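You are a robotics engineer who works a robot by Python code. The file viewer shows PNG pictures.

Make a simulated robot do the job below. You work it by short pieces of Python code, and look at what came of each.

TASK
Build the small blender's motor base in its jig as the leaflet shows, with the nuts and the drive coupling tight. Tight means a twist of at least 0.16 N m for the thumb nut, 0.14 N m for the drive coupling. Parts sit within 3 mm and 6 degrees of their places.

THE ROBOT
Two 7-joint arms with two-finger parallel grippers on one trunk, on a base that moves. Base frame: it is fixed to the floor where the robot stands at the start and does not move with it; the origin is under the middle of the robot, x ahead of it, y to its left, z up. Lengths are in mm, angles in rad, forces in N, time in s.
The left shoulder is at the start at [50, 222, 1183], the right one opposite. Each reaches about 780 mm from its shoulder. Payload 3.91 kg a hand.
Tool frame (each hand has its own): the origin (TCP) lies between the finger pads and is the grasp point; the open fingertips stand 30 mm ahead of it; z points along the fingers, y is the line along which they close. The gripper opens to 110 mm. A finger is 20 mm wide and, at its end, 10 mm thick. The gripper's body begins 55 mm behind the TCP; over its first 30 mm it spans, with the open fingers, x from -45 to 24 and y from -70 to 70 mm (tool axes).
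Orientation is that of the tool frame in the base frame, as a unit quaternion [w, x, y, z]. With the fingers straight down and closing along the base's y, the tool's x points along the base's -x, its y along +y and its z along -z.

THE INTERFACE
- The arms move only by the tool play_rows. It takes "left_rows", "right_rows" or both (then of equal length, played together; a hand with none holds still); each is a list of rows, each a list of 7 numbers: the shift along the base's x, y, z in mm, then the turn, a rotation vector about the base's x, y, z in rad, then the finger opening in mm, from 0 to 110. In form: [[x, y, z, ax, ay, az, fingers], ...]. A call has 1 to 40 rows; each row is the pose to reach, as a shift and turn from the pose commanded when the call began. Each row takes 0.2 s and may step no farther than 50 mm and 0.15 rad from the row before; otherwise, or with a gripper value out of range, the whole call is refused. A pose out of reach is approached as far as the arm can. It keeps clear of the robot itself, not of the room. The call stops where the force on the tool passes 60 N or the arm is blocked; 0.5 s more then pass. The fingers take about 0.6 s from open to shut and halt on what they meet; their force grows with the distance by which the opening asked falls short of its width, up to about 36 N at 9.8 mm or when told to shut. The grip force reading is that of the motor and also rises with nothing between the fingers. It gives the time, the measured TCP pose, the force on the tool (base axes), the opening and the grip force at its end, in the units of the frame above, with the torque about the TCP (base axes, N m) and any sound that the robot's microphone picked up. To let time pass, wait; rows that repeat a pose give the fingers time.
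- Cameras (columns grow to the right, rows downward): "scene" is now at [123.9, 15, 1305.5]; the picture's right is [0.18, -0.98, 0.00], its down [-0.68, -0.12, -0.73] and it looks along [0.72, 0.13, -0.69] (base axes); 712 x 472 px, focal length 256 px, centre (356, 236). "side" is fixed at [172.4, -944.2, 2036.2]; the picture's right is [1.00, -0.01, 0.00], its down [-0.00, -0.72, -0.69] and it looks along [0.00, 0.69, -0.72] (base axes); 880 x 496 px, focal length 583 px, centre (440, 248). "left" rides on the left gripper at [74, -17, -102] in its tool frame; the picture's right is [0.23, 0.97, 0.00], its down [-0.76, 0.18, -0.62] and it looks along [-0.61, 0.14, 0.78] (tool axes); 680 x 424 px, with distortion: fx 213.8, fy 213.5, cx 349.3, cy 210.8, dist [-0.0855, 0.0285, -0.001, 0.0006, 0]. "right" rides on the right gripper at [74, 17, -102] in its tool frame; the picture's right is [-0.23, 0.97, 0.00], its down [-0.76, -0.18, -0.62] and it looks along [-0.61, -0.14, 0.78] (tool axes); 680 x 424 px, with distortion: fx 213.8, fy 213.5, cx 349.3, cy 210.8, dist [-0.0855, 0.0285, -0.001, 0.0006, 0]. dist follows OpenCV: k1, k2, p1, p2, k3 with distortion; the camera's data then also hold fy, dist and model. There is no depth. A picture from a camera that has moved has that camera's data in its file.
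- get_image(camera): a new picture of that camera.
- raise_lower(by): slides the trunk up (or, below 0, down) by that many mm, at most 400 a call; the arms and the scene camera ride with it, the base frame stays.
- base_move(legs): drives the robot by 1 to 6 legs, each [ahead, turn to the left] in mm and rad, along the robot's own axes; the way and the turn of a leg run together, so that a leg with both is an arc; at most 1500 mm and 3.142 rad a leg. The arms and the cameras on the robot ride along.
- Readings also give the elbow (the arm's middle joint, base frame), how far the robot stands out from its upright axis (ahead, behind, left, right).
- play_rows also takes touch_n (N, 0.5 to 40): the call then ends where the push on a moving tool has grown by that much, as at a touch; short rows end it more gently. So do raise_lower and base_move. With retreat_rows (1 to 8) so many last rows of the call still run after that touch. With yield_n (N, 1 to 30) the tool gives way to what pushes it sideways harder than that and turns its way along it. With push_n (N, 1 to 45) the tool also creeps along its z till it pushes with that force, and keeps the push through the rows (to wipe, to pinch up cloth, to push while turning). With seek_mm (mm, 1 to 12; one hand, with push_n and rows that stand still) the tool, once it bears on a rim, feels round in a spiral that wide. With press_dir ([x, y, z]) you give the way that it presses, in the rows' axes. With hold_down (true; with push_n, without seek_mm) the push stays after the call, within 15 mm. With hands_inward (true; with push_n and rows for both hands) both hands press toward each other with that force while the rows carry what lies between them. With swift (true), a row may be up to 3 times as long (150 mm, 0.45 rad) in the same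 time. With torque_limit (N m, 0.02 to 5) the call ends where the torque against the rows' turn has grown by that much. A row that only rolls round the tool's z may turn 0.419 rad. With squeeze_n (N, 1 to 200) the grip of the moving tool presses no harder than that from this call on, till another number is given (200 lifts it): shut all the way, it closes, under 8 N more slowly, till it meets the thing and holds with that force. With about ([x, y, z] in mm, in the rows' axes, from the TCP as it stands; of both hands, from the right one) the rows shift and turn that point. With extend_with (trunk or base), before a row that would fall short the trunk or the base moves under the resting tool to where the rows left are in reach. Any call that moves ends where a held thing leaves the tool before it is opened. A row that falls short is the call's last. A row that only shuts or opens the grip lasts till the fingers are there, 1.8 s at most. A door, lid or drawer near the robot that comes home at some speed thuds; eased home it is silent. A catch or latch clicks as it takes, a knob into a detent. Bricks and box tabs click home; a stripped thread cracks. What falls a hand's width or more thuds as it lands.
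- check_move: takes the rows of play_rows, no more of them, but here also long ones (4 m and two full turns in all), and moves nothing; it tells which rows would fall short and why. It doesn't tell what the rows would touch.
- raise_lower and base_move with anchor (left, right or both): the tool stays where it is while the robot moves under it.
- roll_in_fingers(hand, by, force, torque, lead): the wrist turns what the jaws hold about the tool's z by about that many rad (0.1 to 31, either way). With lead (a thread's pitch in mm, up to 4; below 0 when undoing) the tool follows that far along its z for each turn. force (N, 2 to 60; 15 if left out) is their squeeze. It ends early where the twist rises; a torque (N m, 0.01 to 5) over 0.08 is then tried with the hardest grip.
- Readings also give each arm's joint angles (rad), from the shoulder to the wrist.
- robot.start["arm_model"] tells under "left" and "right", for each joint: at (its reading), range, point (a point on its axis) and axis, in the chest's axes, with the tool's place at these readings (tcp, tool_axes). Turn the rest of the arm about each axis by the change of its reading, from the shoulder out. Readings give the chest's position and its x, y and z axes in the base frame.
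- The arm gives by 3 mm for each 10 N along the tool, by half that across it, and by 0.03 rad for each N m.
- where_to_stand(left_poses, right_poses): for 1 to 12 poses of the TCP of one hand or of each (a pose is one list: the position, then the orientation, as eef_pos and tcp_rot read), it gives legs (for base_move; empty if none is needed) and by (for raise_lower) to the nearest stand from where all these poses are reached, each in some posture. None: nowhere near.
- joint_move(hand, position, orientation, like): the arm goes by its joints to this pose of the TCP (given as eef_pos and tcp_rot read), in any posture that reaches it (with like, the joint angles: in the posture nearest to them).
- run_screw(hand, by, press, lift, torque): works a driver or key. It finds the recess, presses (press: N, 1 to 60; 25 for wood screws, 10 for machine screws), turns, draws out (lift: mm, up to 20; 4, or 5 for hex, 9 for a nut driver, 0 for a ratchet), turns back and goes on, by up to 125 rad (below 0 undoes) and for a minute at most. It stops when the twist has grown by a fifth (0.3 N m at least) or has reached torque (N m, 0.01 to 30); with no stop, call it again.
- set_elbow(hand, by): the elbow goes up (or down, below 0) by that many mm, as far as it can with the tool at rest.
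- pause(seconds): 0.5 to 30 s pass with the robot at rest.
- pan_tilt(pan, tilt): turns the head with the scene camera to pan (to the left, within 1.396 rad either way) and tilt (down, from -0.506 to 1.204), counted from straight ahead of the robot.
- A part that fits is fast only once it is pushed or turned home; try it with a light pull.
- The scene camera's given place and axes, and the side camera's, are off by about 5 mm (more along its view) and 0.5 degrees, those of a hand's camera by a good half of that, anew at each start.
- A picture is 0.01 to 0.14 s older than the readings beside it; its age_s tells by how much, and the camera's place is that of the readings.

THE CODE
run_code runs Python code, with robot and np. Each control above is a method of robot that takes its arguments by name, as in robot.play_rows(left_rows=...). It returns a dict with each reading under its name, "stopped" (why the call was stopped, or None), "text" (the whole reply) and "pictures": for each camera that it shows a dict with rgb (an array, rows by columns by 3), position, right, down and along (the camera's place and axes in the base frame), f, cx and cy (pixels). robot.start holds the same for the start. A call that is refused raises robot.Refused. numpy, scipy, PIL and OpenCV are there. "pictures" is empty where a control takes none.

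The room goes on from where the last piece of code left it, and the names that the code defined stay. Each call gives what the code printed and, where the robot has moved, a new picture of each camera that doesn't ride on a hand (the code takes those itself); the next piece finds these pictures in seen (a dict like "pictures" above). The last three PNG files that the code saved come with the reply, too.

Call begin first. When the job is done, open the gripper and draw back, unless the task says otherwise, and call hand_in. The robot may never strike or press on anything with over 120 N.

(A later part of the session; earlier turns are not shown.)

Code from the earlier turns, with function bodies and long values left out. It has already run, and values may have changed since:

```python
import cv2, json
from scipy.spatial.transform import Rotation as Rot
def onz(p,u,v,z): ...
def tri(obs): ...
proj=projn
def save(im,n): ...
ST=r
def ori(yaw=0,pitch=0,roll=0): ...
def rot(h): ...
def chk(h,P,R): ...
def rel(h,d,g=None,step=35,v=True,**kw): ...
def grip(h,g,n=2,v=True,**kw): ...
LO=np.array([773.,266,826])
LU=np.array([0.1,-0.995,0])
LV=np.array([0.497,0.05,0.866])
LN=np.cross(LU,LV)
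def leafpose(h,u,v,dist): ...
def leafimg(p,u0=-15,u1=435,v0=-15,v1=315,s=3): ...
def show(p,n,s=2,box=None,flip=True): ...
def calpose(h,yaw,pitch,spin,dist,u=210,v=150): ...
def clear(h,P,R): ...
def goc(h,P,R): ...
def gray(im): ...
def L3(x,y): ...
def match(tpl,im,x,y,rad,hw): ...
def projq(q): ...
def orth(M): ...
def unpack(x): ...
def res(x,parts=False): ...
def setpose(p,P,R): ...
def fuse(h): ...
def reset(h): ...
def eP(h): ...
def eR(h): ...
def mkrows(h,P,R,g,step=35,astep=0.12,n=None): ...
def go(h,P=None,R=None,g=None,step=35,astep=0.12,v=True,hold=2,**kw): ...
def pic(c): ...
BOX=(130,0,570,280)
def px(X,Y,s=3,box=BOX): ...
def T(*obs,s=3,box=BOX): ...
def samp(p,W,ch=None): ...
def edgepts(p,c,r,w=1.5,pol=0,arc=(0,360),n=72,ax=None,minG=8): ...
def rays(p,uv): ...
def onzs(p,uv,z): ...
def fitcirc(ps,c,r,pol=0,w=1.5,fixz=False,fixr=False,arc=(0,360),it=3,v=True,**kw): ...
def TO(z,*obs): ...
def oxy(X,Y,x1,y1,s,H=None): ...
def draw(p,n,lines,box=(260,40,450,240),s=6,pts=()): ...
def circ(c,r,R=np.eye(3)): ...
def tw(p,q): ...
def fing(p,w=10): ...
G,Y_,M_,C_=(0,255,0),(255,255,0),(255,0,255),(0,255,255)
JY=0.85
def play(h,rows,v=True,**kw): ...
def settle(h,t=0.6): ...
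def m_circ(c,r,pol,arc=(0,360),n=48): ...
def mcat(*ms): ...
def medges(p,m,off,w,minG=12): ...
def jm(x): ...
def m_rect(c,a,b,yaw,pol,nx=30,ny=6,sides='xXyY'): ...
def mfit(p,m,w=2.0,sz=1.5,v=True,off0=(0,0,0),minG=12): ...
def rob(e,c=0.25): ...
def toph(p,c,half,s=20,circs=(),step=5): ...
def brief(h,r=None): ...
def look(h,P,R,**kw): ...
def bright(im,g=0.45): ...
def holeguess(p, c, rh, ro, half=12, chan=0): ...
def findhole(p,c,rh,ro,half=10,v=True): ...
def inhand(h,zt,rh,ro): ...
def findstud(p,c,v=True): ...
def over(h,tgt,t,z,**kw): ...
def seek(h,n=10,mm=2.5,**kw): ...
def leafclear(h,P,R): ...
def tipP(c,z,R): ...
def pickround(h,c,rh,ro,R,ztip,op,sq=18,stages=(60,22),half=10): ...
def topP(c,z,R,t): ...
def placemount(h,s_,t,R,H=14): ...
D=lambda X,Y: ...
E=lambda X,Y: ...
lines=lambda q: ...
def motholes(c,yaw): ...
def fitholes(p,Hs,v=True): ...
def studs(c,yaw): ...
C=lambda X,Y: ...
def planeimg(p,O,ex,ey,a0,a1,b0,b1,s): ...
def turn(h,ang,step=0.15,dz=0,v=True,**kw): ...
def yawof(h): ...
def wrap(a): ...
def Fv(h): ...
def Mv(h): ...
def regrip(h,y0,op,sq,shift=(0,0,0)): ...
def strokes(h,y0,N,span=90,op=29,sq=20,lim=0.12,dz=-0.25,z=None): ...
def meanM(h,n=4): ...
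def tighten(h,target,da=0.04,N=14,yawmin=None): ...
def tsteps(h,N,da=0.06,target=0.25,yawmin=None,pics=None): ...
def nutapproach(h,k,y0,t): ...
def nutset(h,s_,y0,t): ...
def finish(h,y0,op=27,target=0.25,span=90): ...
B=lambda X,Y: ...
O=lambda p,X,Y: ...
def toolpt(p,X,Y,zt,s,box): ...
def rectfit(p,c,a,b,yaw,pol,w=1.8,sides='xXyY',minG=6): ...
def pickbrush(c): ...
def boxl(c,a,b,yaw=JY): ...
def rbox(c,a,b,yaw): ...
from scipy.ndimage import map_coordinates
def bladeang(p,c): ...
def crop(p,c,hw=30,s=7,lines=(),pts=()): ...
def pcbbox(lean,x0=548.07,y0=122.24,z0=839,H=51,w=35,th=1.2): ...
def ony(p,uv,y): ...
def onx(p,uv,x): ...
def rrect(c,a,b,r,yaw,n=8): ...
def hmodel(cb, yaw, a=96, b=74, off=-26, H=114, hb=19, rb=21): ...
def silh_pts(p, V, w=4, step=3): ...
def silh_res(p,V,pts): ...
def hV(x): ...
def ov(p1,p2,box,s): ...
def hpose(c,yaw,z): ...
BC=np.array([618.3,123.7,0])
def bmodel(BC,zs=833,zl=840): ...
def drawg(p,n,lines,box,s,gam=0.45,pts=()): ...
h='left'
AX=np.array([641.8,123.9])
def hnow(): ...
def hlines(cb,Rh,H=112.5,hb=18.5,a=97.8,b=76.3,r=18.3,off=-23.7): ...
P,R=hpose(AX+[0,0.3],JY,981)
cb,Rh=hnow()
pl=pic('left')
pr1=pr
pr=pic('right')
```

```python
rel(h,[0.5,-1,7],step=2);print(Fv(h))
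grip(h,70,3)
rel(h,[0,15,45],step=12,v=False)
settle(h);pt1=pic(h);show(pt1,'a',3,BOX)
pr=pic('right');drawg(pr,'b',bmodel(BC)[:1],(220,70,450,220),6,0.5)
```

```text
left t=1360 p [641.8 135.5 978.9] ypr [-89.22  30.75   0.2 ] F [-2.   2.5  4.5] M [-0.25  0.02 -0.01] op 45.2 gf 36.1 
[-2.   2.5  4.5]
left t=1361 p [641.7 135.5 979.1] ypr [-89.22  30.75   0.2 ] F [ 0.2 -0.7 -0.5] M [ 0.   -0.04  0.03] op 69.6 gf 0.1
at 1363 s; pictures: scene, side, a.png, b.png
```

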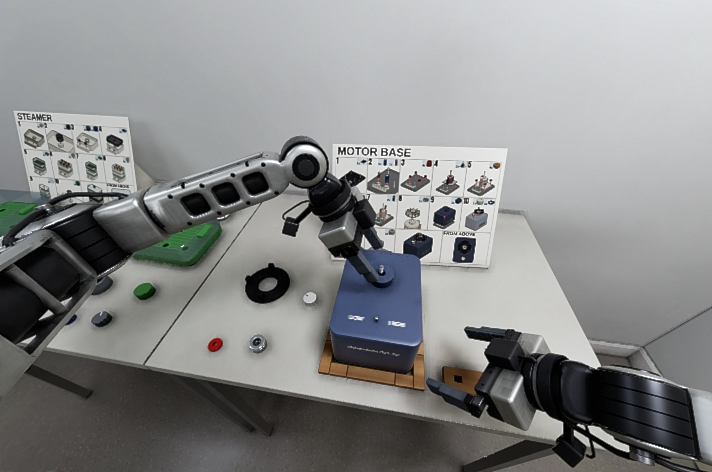

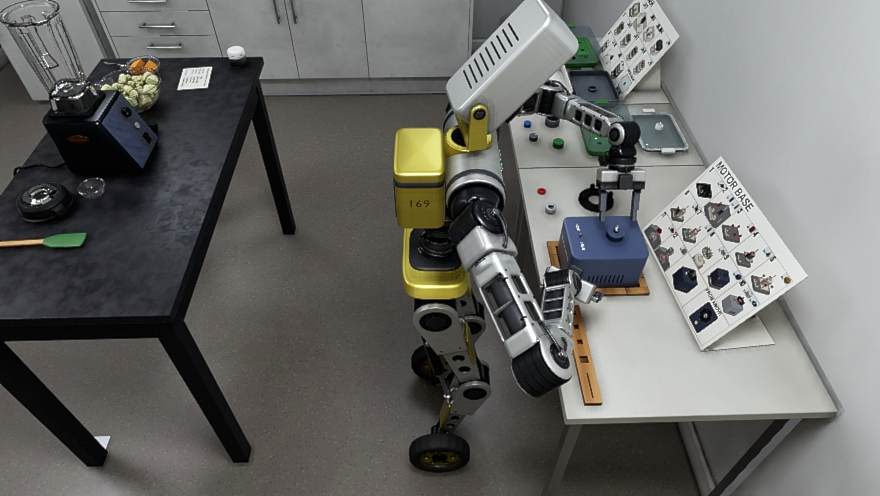

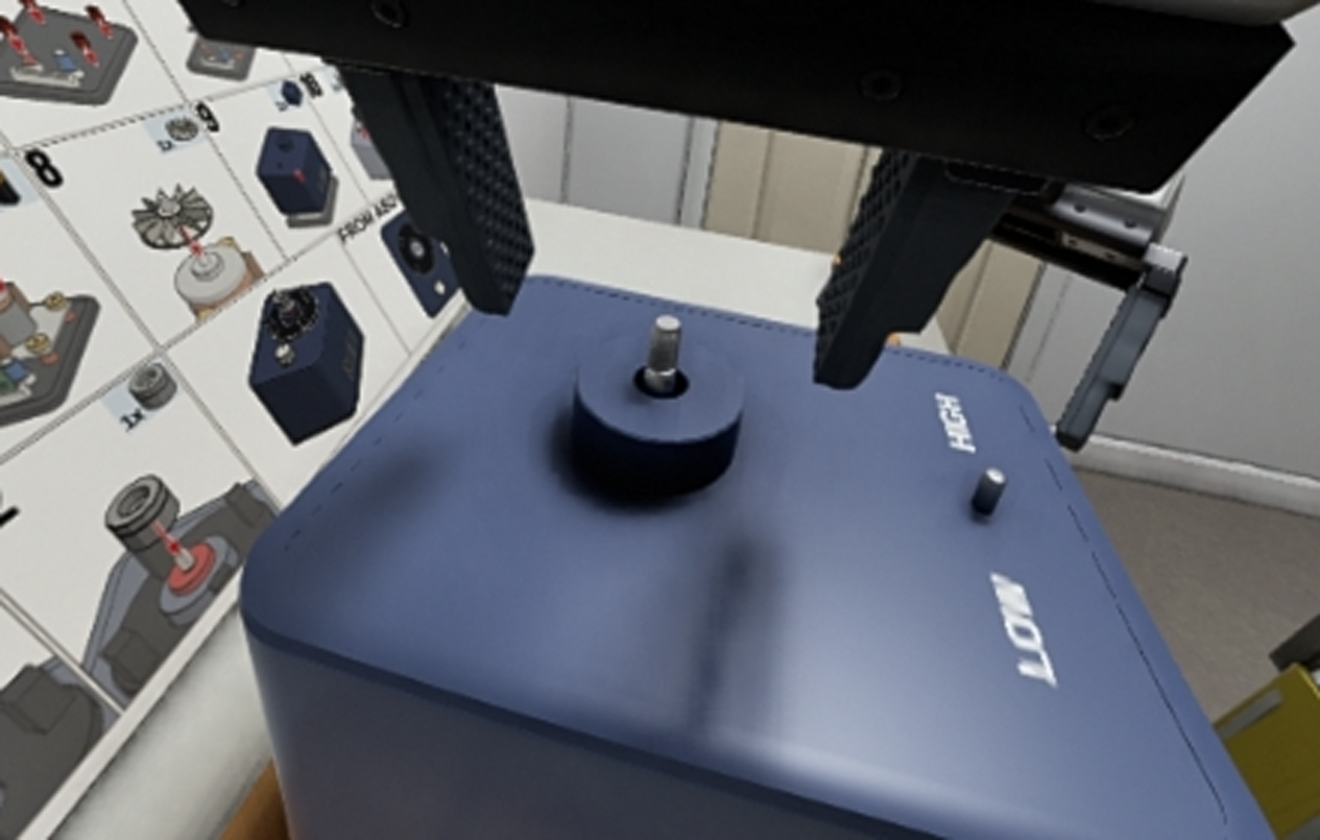

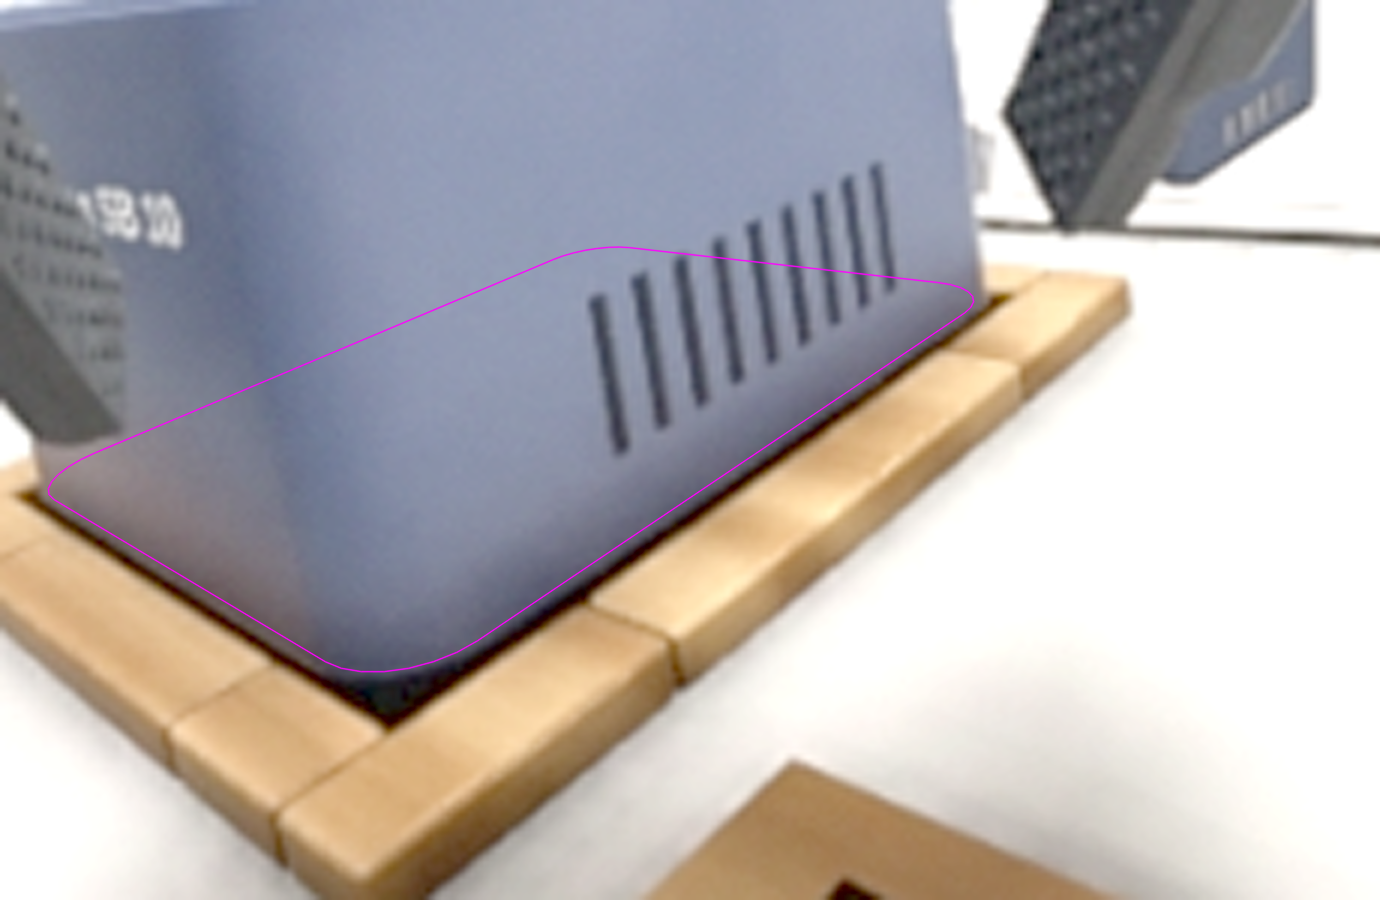

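```python
go('left',[600,330,1090],ori(-45,15),v=False);go('left',[600,330,1060],ori(0,0),v=False)
h='right'
go(h,[540,-90,1010],ori(30,30),v=False)
print(LO,LU,LV,LN)
def rectify(p,u0,u1,v0,v1,s=8):
    U,V=np.meshgrid(np.arange(u0,u1,1/s),np.arange(v1,v0,-1/s));W=LO+U.reshape(-1,1)*LU+V.reshape(-1,1)*LV
    uv=proj(p,W).astype(np.float32);return cv2.remap(p['rgb'],uv[:,0].reshape(U.shape),uv[:,1].reshape(U.shape),cv2.INTER_CUBIC)
Rl=ori(5,10);ctr=LO+LU*350+LV*50;print(ctr)
Pl=ctr+LN*75-Rl@[10,5,0]+[0,0,5];print(Pl,leafclear(h,Pl,Rl),chk(h,Pl,Rl))
```

```text
[773. 266. 826.] [ 0.1  -0.99  0.  ] [0.5  0.05 0.87] [-0.86 -0.09  0.5 ]
[832.85 -79.75 869.3 ]
[778.47 -90.37 913.5 ] 47.0 every row is in reach
at 1368 s; pictures: scene, side
```

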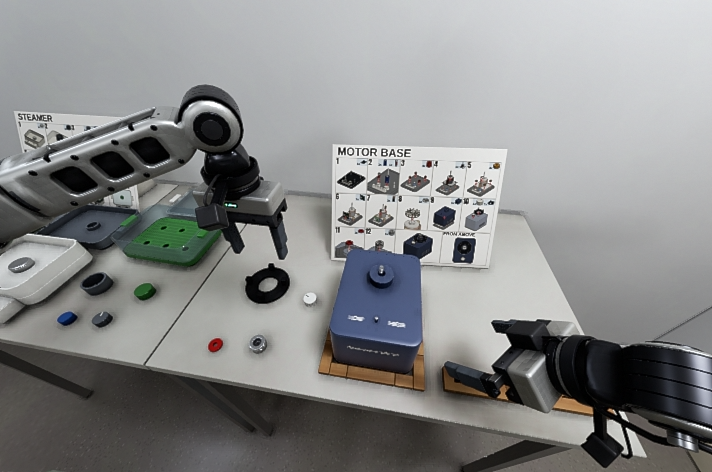

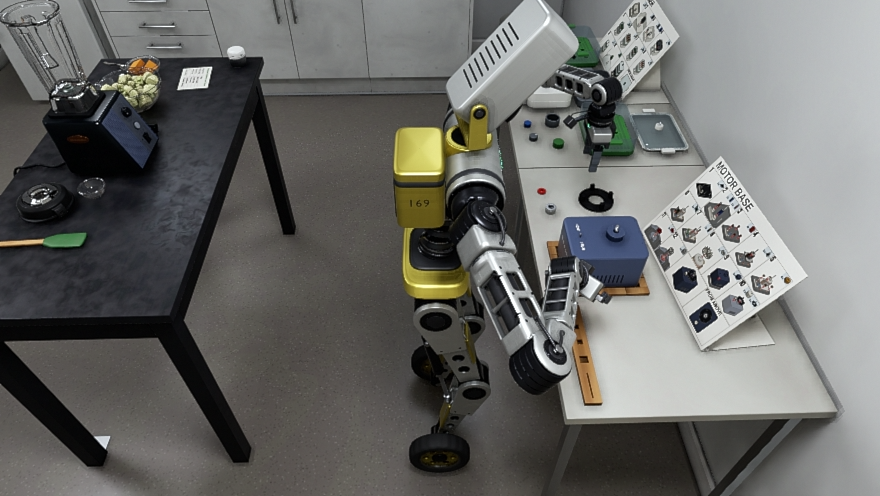

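```python
go(h,[700,-90,1000],Rl,v=False)
q1=look(h,Pl+[5,0,-5],Rl,step=20,touch_n=5)
q2=look(h,Pl+[5,0,-5]+LV*90+LU*15,Rl,step=20,touch_n=5)
save((255*(rectify(q1,300,405,0,100,10)/255.)**0.55).astype(np.uint8),'a')
save((255*(rectify(q2,320,410,85,180,10)/255.)**0.6).astype(np.uint8),'b')
save((255*(rectify(q1,190,300,0,100,9)/255.)**0.55).astype(np.uint8),'c')
go(h,[680,-120,1020],ori(0,0),v=False)
```

```text
at 1382 s; pictures: scene, side, a.png, b.png, c.png
```

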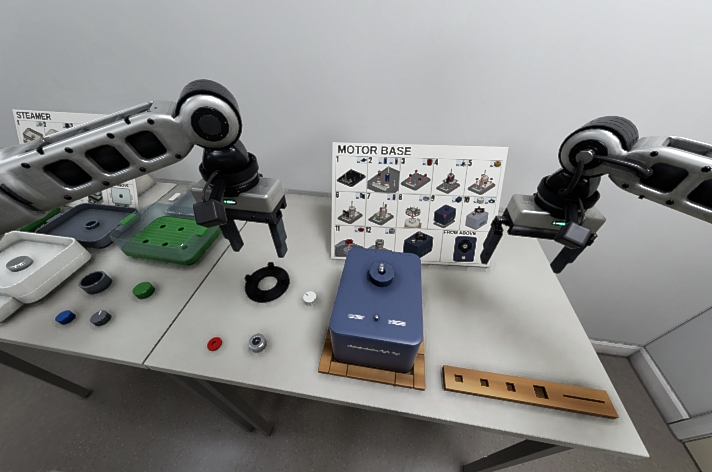

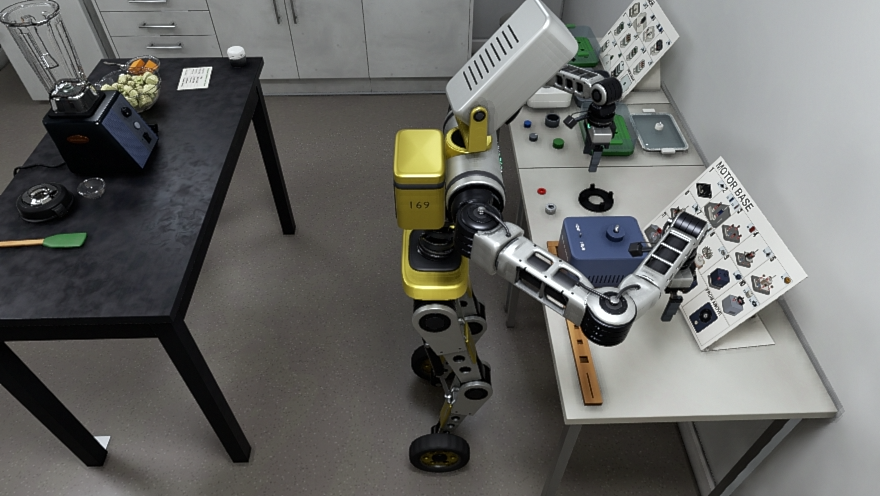

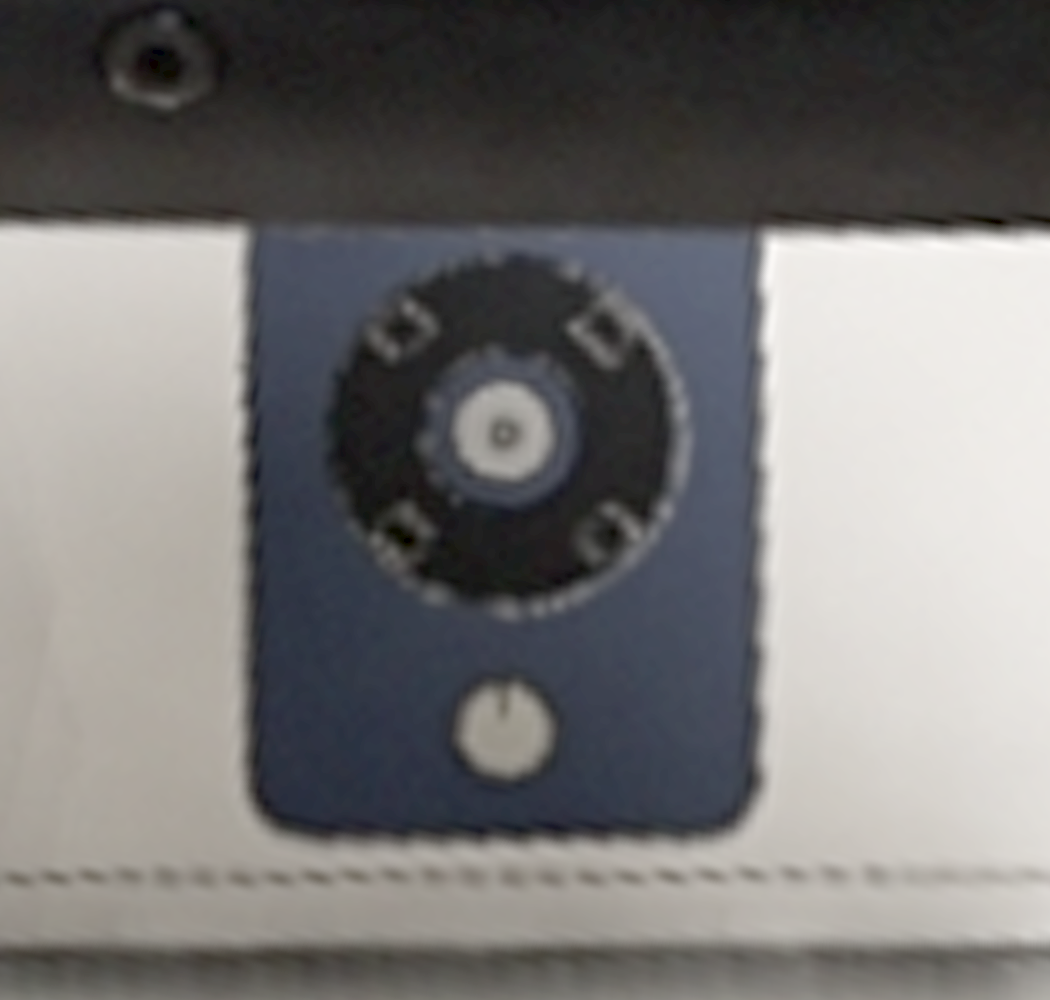

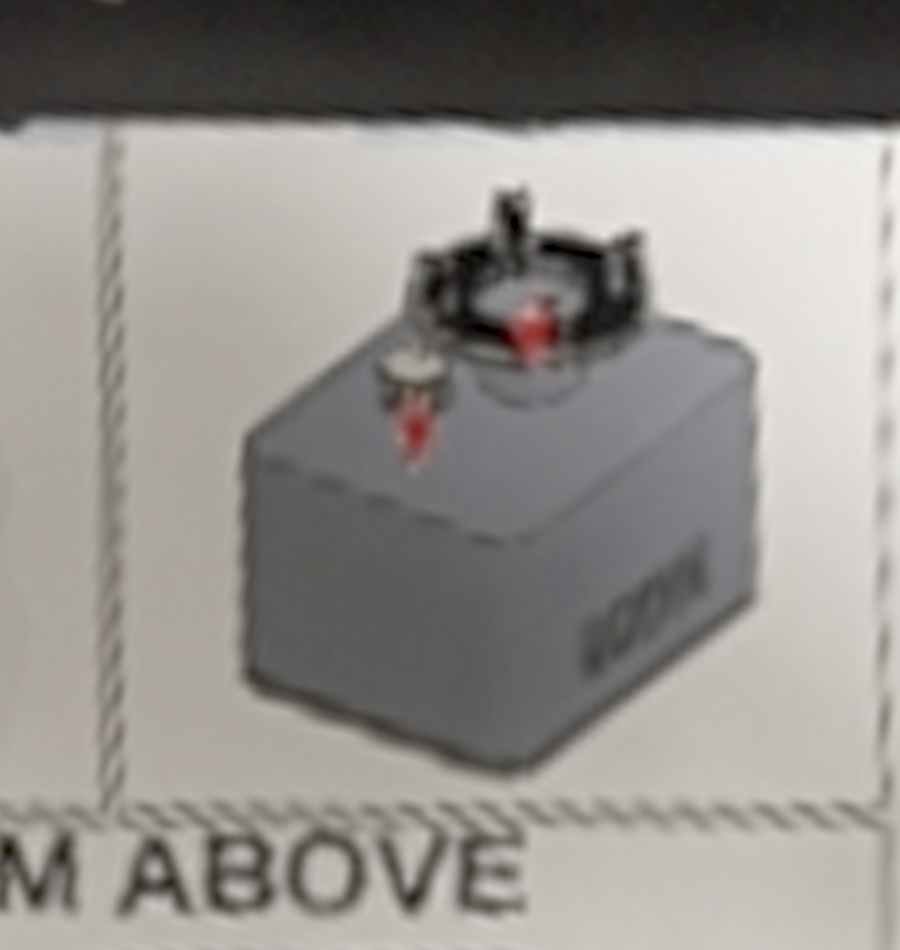

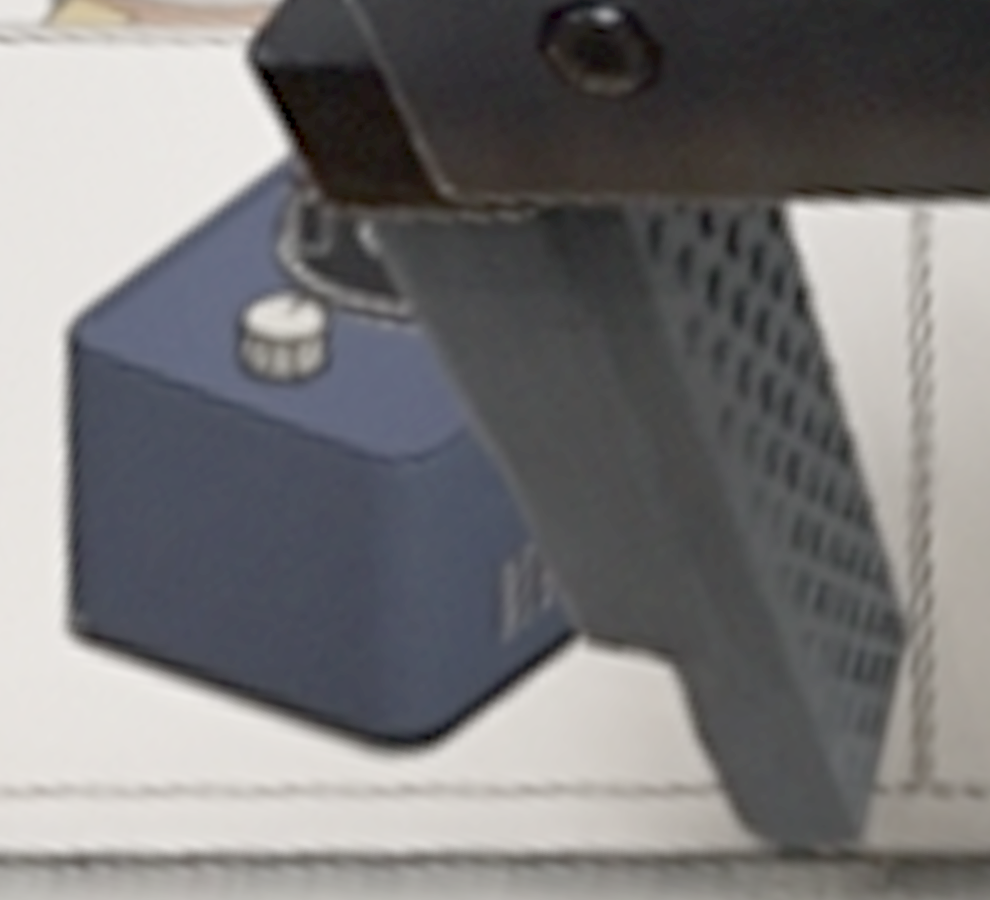

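```python
go('right',[560,-160,1050],ori(0,0),v=False)
h='left';R0=ori(0,0)
KC=np.array([643,281,835.])
KV=[look(h,[655,300,960],R0,g=60),look(h,[645,300,905],R0,step=20),look(h,[690,300,900],R0,step=20)]
save(np.hstack([crop(q,KC,28,8) for q in KV]),'a');show(KV[0],'b',3,BOX)
for q in KV: print(np.round(proj(q,KC)[0]))
```

```text
[332. 116.]
[328. 146.]
[336.  90.]
at 1389 s; pictures: scene, side, a.png, b.png
```

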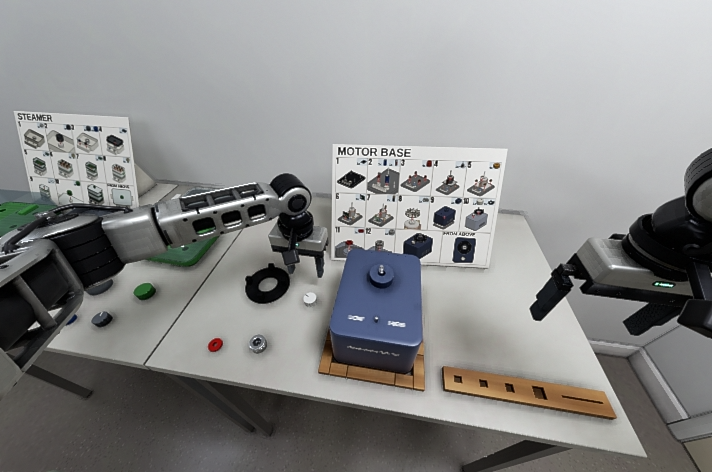

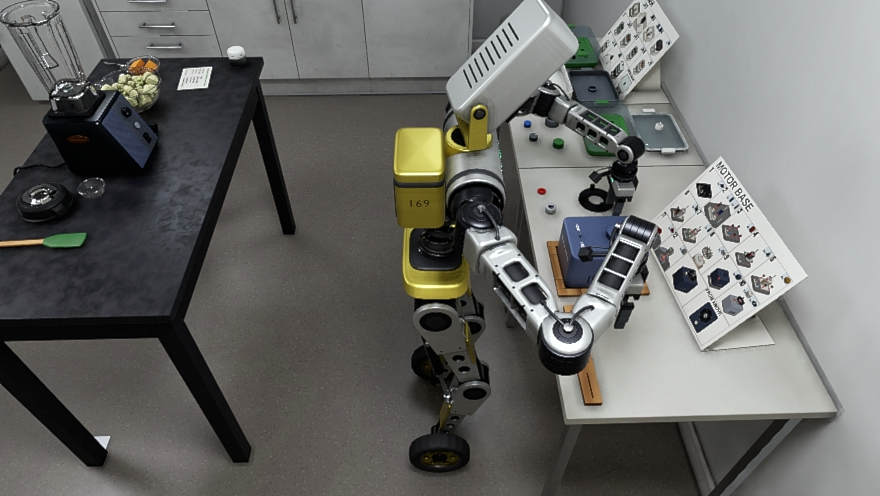

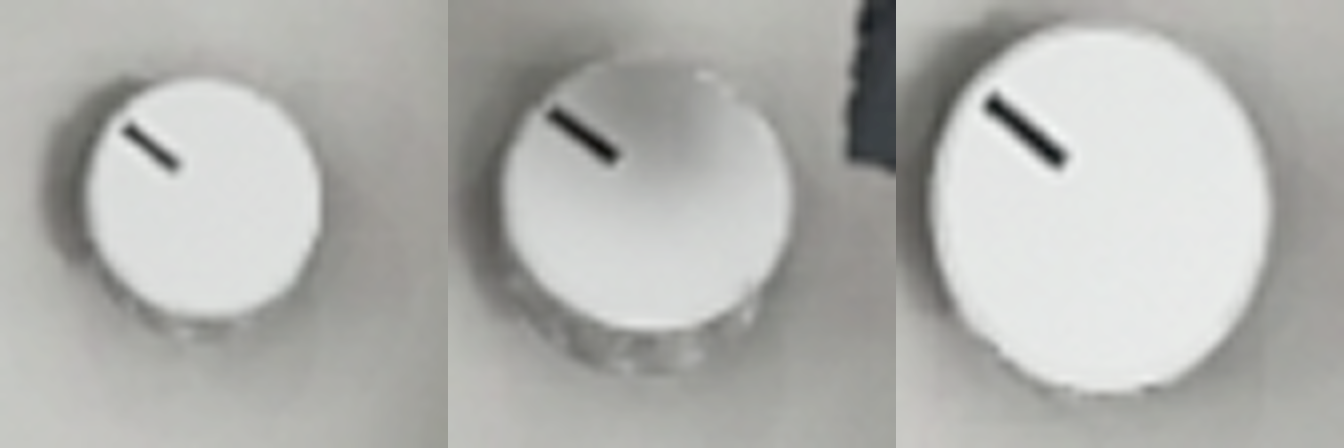

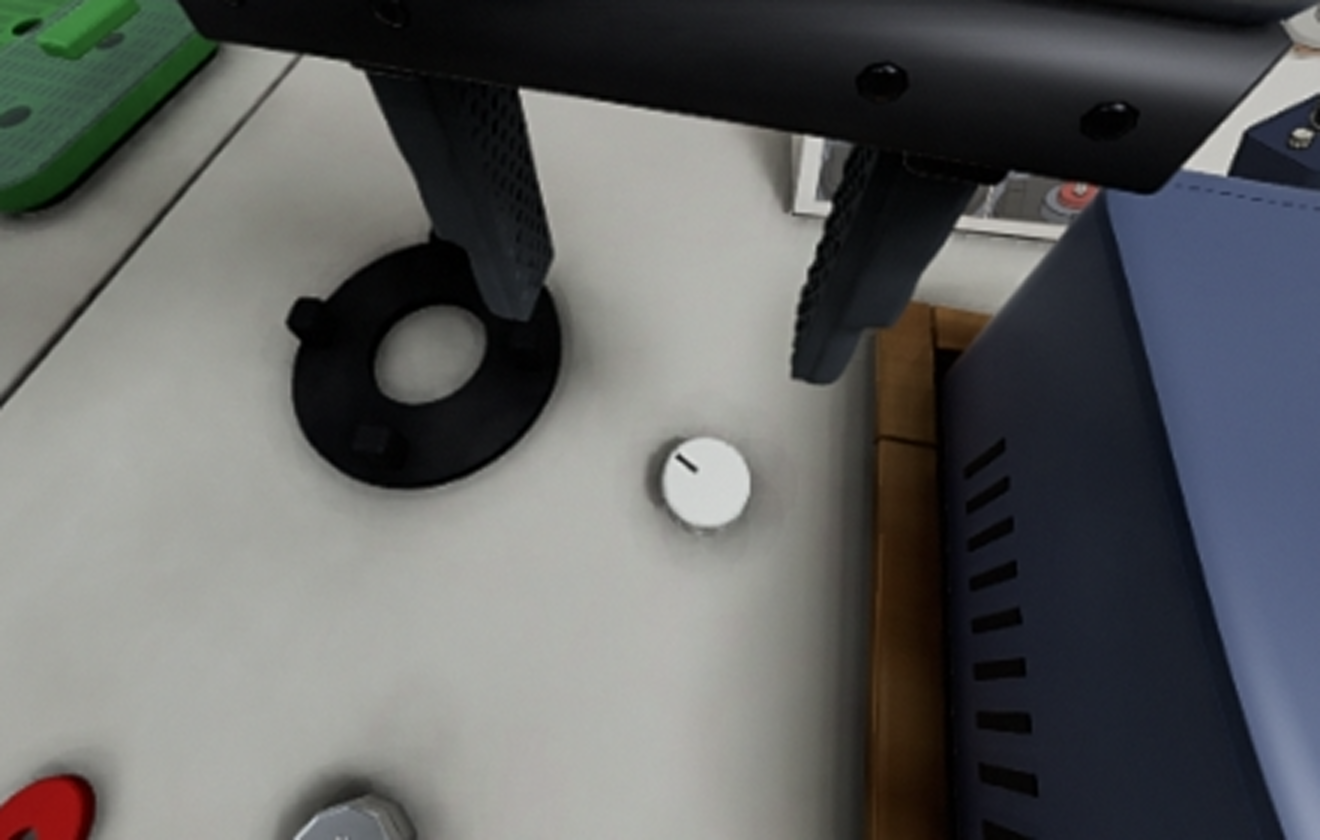

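```python
def cpx(p,c,X,Y,hw,s):
    u,v=proj(p,c)[0];u=int(round(u));v=int(round(v));return px(X,Y,s,(u-hw,v-hw,u+hw,v+hw))
a=tri([(KV[0],*cpx(KV[0],KC,152,147,28,8)),(KV[1],*cpx(KV[1],KC,585-448,137,28,8)),(KV[2],*cpx(KV[2],KC,1027-896,131,28,8))]);print(a)
zk=a[0][2];c0=onz(KV[2],*cpx(KV[2],KC,1100-896,207,28,8),zk);print(c0)
xk=fitcirc(KV,c0,14.7,pol=-1,w=2)
def pointer(p,c,r=14.5):
    g=p['rgb'].astype(float).mean(2);X,Y=np.meshgrid(np.arange(-14,14,.2),np.arange(-14,14,.2));m=X**2+Y**2<(r-1.0)**2
    W=np.c_[X[m]+c[0],Y[m]+c[1],np.full(m.sum(),c[2])];uv=proj(p,W);v=map_coordinates(g,[uv[:,1],uv[:,0]],order=1)
    th=(np.percentile(v,1)+np.percentile(v,30))/2;w=np.maximum(th-v,0);P=np.c_[X[m],Y[m]];mu=(P*w[:,None]).sum(0)/w.sum()
    C=((P-mu).T*w)@(P-mu);e=np.linalg.eigh(C)[1][:,1];e=e*np.sign(e@mu)
    return np.degrees(np.arctan2(mu[1],mu[0])),np.degrees(np.arctan2(e[1],e[0])),np.linalg.norm(mu)
for q in KV:
    y=fitcirc([q],xk[:3],xk[3],pol=-1,w=1.5,fixz=True);print(pointer(q,y[:3]))
save(np.hstack([crop(q,xk[:3],28,8,[(circ(xk[:3],xk[3]),G),(circ([*xk[:2],821],xk[3]),M_)]) for q in KV]),'a')
```

```text
(array([647.35, 290.54, 842.13]), array([0.65, 0.62, 0.91]))
[642.5  282.28 842.13]
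circ [644.15 283.42 840.21  14.65] n [72, 64, 60] mad 0.27
circ [644.26 283.35 840.21  14.65] n [72] mad 0.10
(np.float64(61.464282114235374), np.float64(64.24280662860434), np.float64(8.876885885595057))
circ [643.88 283.91 840.21  14.64] n [65] mad 0.10
(np.float64(60.496287987384626), np.float64(64.35280995058721), np.float64(8.553323743814696))
circ [643.51 282.42 840.21  14.56] n [72] mad 0.09
(np.float64(62.87361246406628), np.float64(64.69972204527436), np.float64(8.453124362857038))
at 1389 s; pictures: a.png
```

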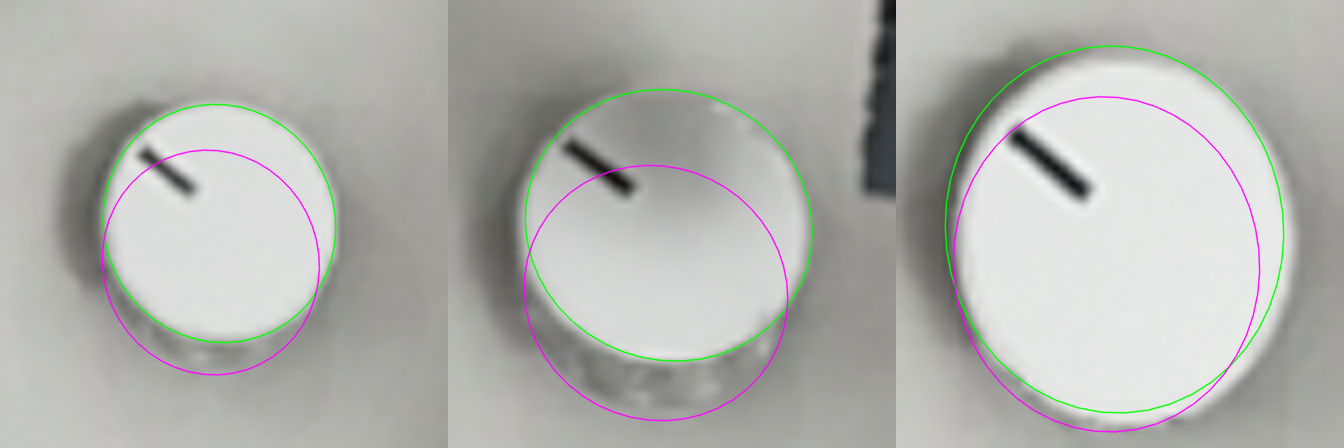

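```python
c=np.array([644.6,283.4,838.5]);Rk=ori(4,0)
q=look(h,tipP(c,850,Rk),Rk,g=46,step=15);c=fitcirc([q],c,14.7,pol=-1,w=2,fixz=True)[:3]
q=look(h,tipP(c,825,Rk),Rk,step=5,touch_n=4);x=fitcirc([q],c,14.7,pol=-1,w=2,fixz=True,fixr=True);c=x[:3];print(q['R'].T@(c-q['tcp']),pointer(q,c))
assert not ST['stopped']
kq0=q
grip(h,0,2,squeeze_n=22);t0=eR(h).T@(c-eP(h));rel(h,[0,0,60],step=12,v=False);settle(h);p=pic(h);brief(h)
W=tw(p,t0)[0];x=fitcirc([p],W,14.7,pol=-1,w=2,fixz=True,fixr=True);tk=p['R'].T@(x[:3]-p['tcp']);pa=pointer(p,x[:3]);print(t0,tk,pa)
save(np.hstack([crop(kq0,c,36,8,[(circ(c,14.7),G)]),crop(p,x[:3],36,8,[(circ(x[:3],14.7),G)])]),'a')
```

```text
circ [643.28 282.31 838.5   14.57] n [67] mad 0.19
circ [643.63 282.65 838.5   14.7 ] n [70] mad 0.11
[-0.02  0.19 15.85] (np.float64(61.202488838748565), np.float64(65.46497693340905), np.float64(9.126391601891672))
left t=1394 p [644.  282.6 853.6] ypr [ 4.13  0.11 -0.  ] F [ 0.1 -0.2 -0.7] M [-0.01  0.    0.  ] op 28.8 gf 20.4 
left t=1396 p [643.2 281.8 915.9] ypr [ 4.13  0.11 -0.  ] F [-0.6 -0.2 -0.5] M [ 0.05 -0.01 -0.01] op 28.8 gf 21.2 
circ [643.56 281.49 899.42  14.7 ] n [38] mad 0.24
[-0.02  0.19 15.85] [-0.14 -0.62 15.85] (np.float64(22.223603480606673), np.float64(74.33655534905108), np.float64(2.5226793545680013))
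at 1396 s; pictures: scene, side, a.png
```

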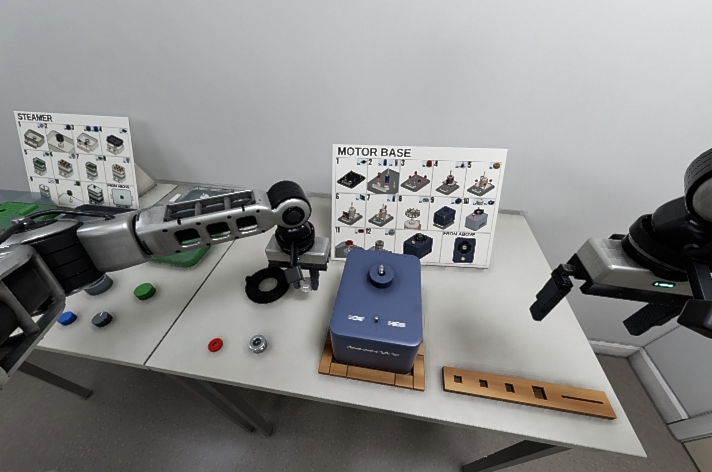

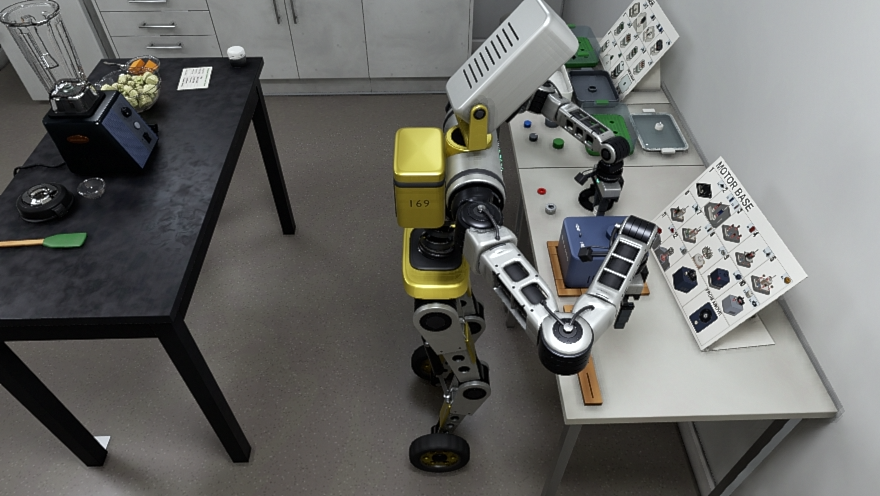

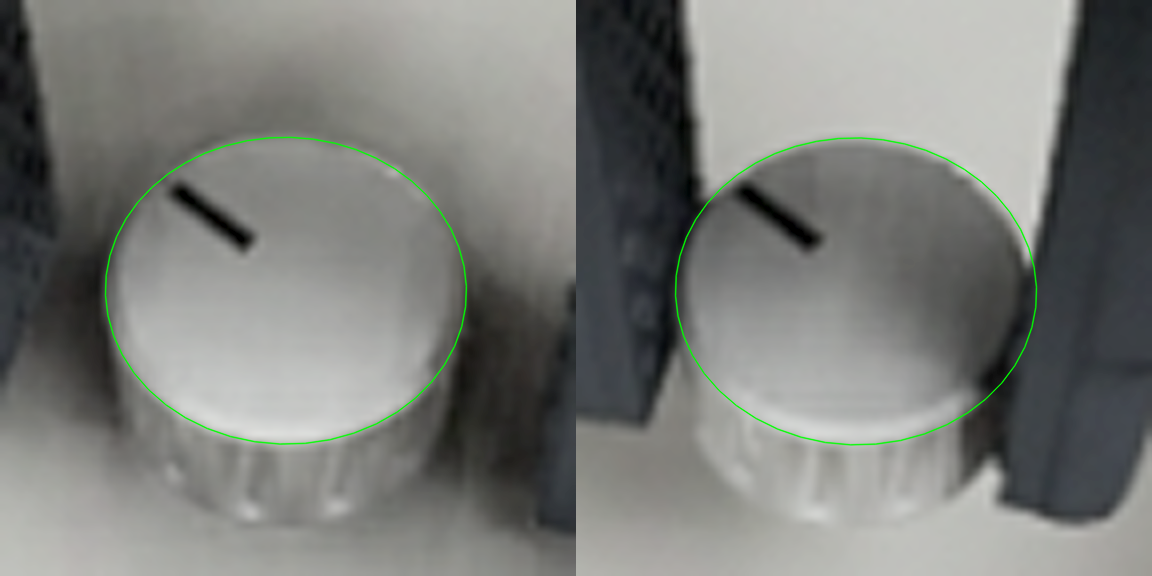

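```python
tk=np.array([-0.1,-0.2,15.85]);RK=ori(JY-60.2,0)
go(h,[630,290,1050],Rk,v=False);go(h,[570,200,1050],RK,v=False)
SP=np.array([552.5,122.9,958.5])
xt=RK@[1,0,0]
KS=[look(h,topP(SP-30*xt,1010,RK,tk),RK,step=20),look(h,topP(SP,1020,RK,tk),RK,step=20),look(h,topP(SP,1000,RK,tk),RK,step=10)]
save(np.hstack([crop(q,SP,22,10,[(circ(SP,3),G),(circ(SP-[0,0,11],3),M_)]) for q in KS]),'a');show(KS[1],'b',3,BOX)
```

```text
at 1405 s; pictures: scene, side, a.png, b.png
```

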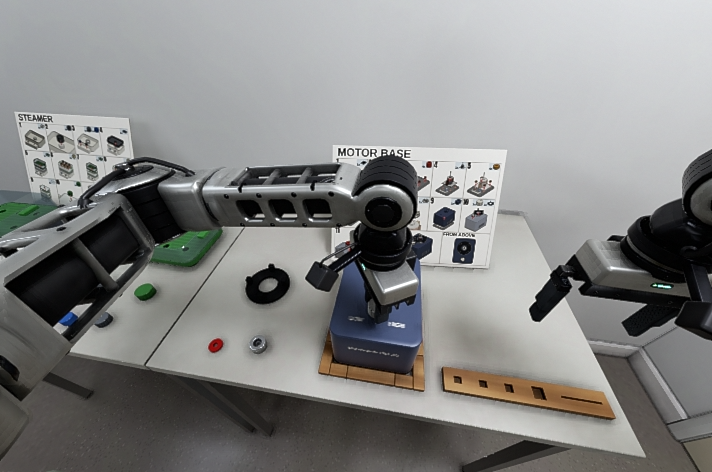

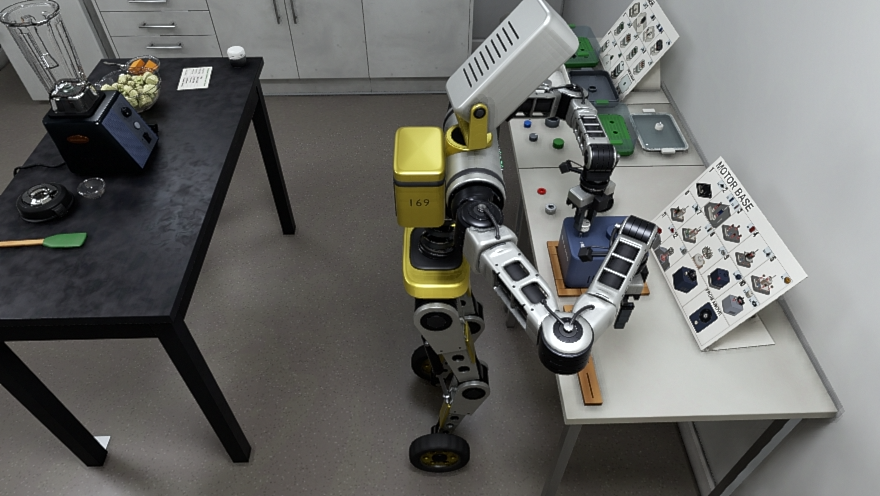

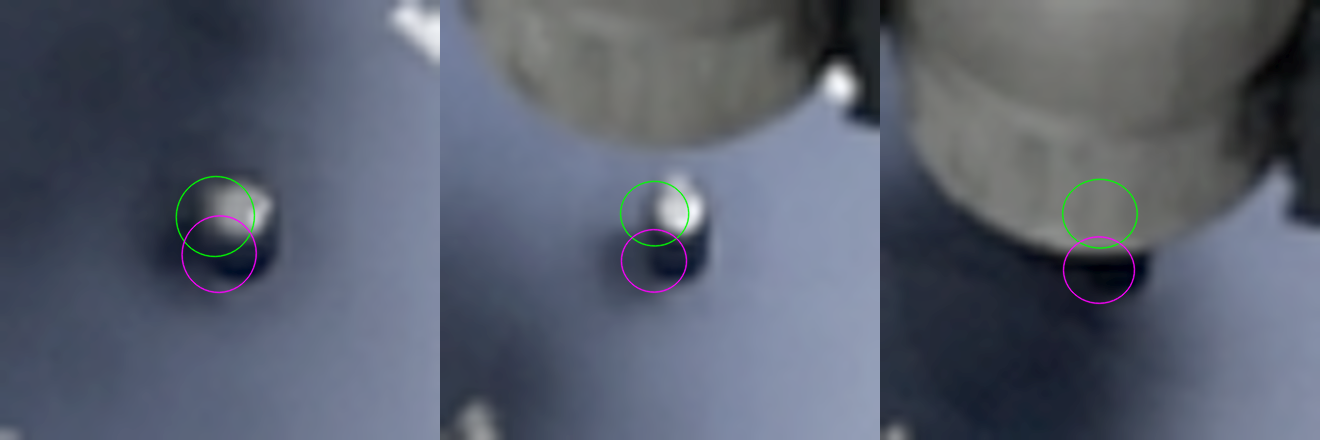

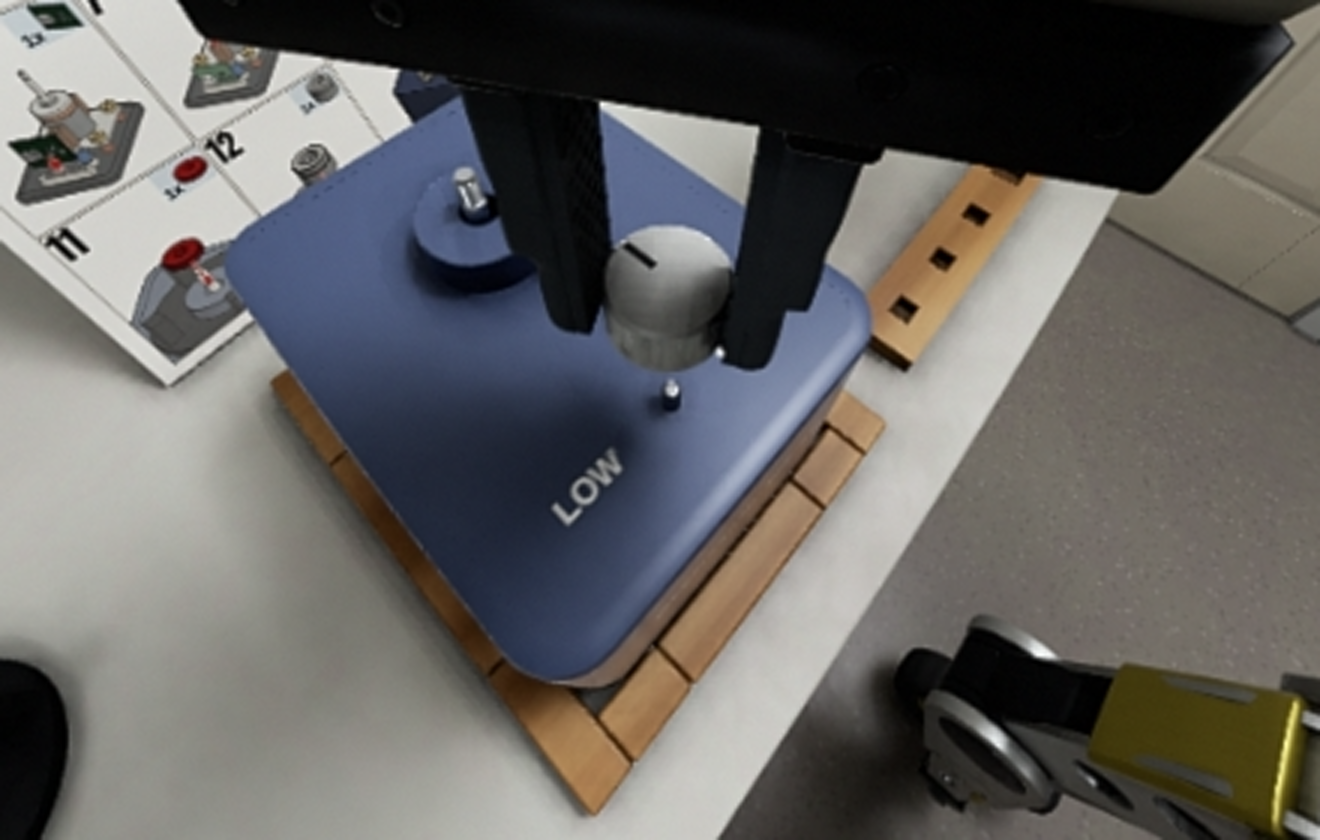

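```python
o=[(KS[0],*cpx(KS[0],SP,238,208,22,10)),(KS[1],*cpx(KS[1],SP,240,207,22,10))]
print(tri(o),[onz(*x,958.5) for x in o])
print(onz(KS[0],*cpx(KS[0],SP,243,243,22,10),947.5),onz(KS[1],*cpx(KS[1],SP,238,252,22,10),947.5),onz(KS[2],*cpx(KS[2],SP,238,264,22,10),947.5))
SP2=np.mean([onz(*x,958.5) for x in o],0)
go(h,topP(SP2,980,RK,tk),RK,step=6,v=False);settle(h);print(eP(h)+eR(h)@tk)
rel(h,[0,0,-18],step=1.2,touch_n=3);print(eP(h)+eR(h)@tk)
p=pic(h);draw(p,'a',[],(280,100,420,230),6)
```

```text
(array([551.21, 121.31, 959.38]), array([0.25, 0.25])) [array([551.62, 121.26, 958.5 ]), array([551.23, 120.93, 958.5 ])]
[551.64 120.96 947.5 ] [551.4  120.77 947.5 ] [551.64 121.41 947.5 ]
[551.38 121.46 979.92]
left t=1408 p [552.4 121.6 992. ] ypr [-59.18   0.14   0.21] F [0.1 0.2 0.4] M [-0.01  0.01 -0.01] op 28.8 gf 20.5 STOP stopped in row 6 (left hand): the force on the tool changed by as much as was asked; the commanded pose now lies on the row's line, as far a
[552.35 121.41 976.15]
at 1408 s; pictures: scene, side, a.png
```

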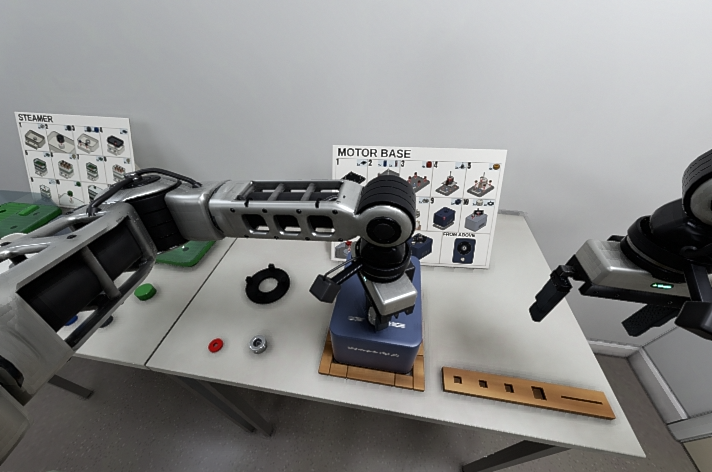

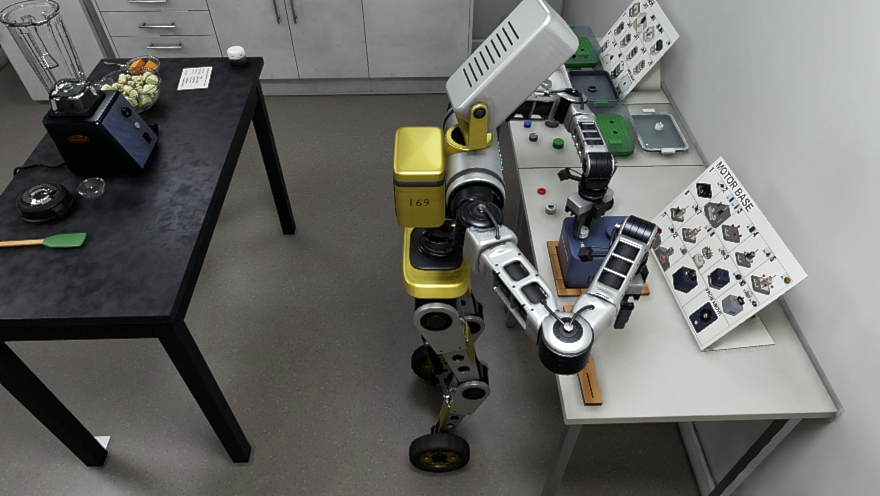

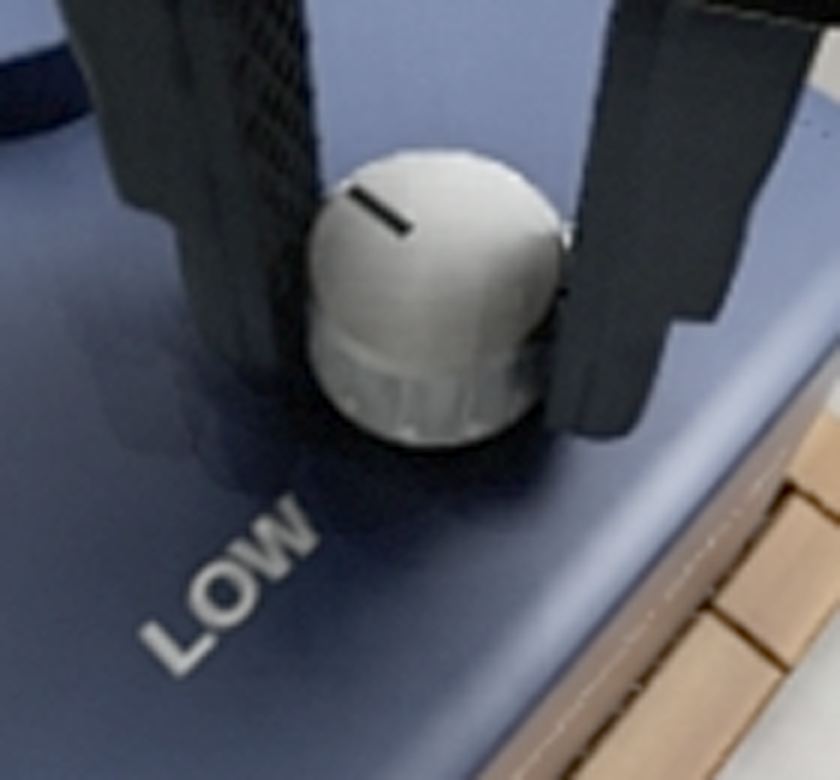

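```python
r=seek(h,10,3);print(eP(h)+eR(h)@tk)
p=pic(h);draw(p,'a',[],(280,100,420,230),6)
```

```text
left t=1415 p [550.6 124.3 981.8] ypr [-59.23   0.68  -0.27] F [ 0.3  0.2 -0.9] M [ 0.   -0.03  0.03] op 28.8 gf 20.9 STOP stopped in row 3 (left hand): it sank and bears again, or is held from two sides; the commanded pose is now the measured one the left tool went since the first touch: [-2.3, 2.3, -11.0] heard: snap
[550.51 123.91 965.95]
at 1415 s; pictures: scene, side, a.png
```

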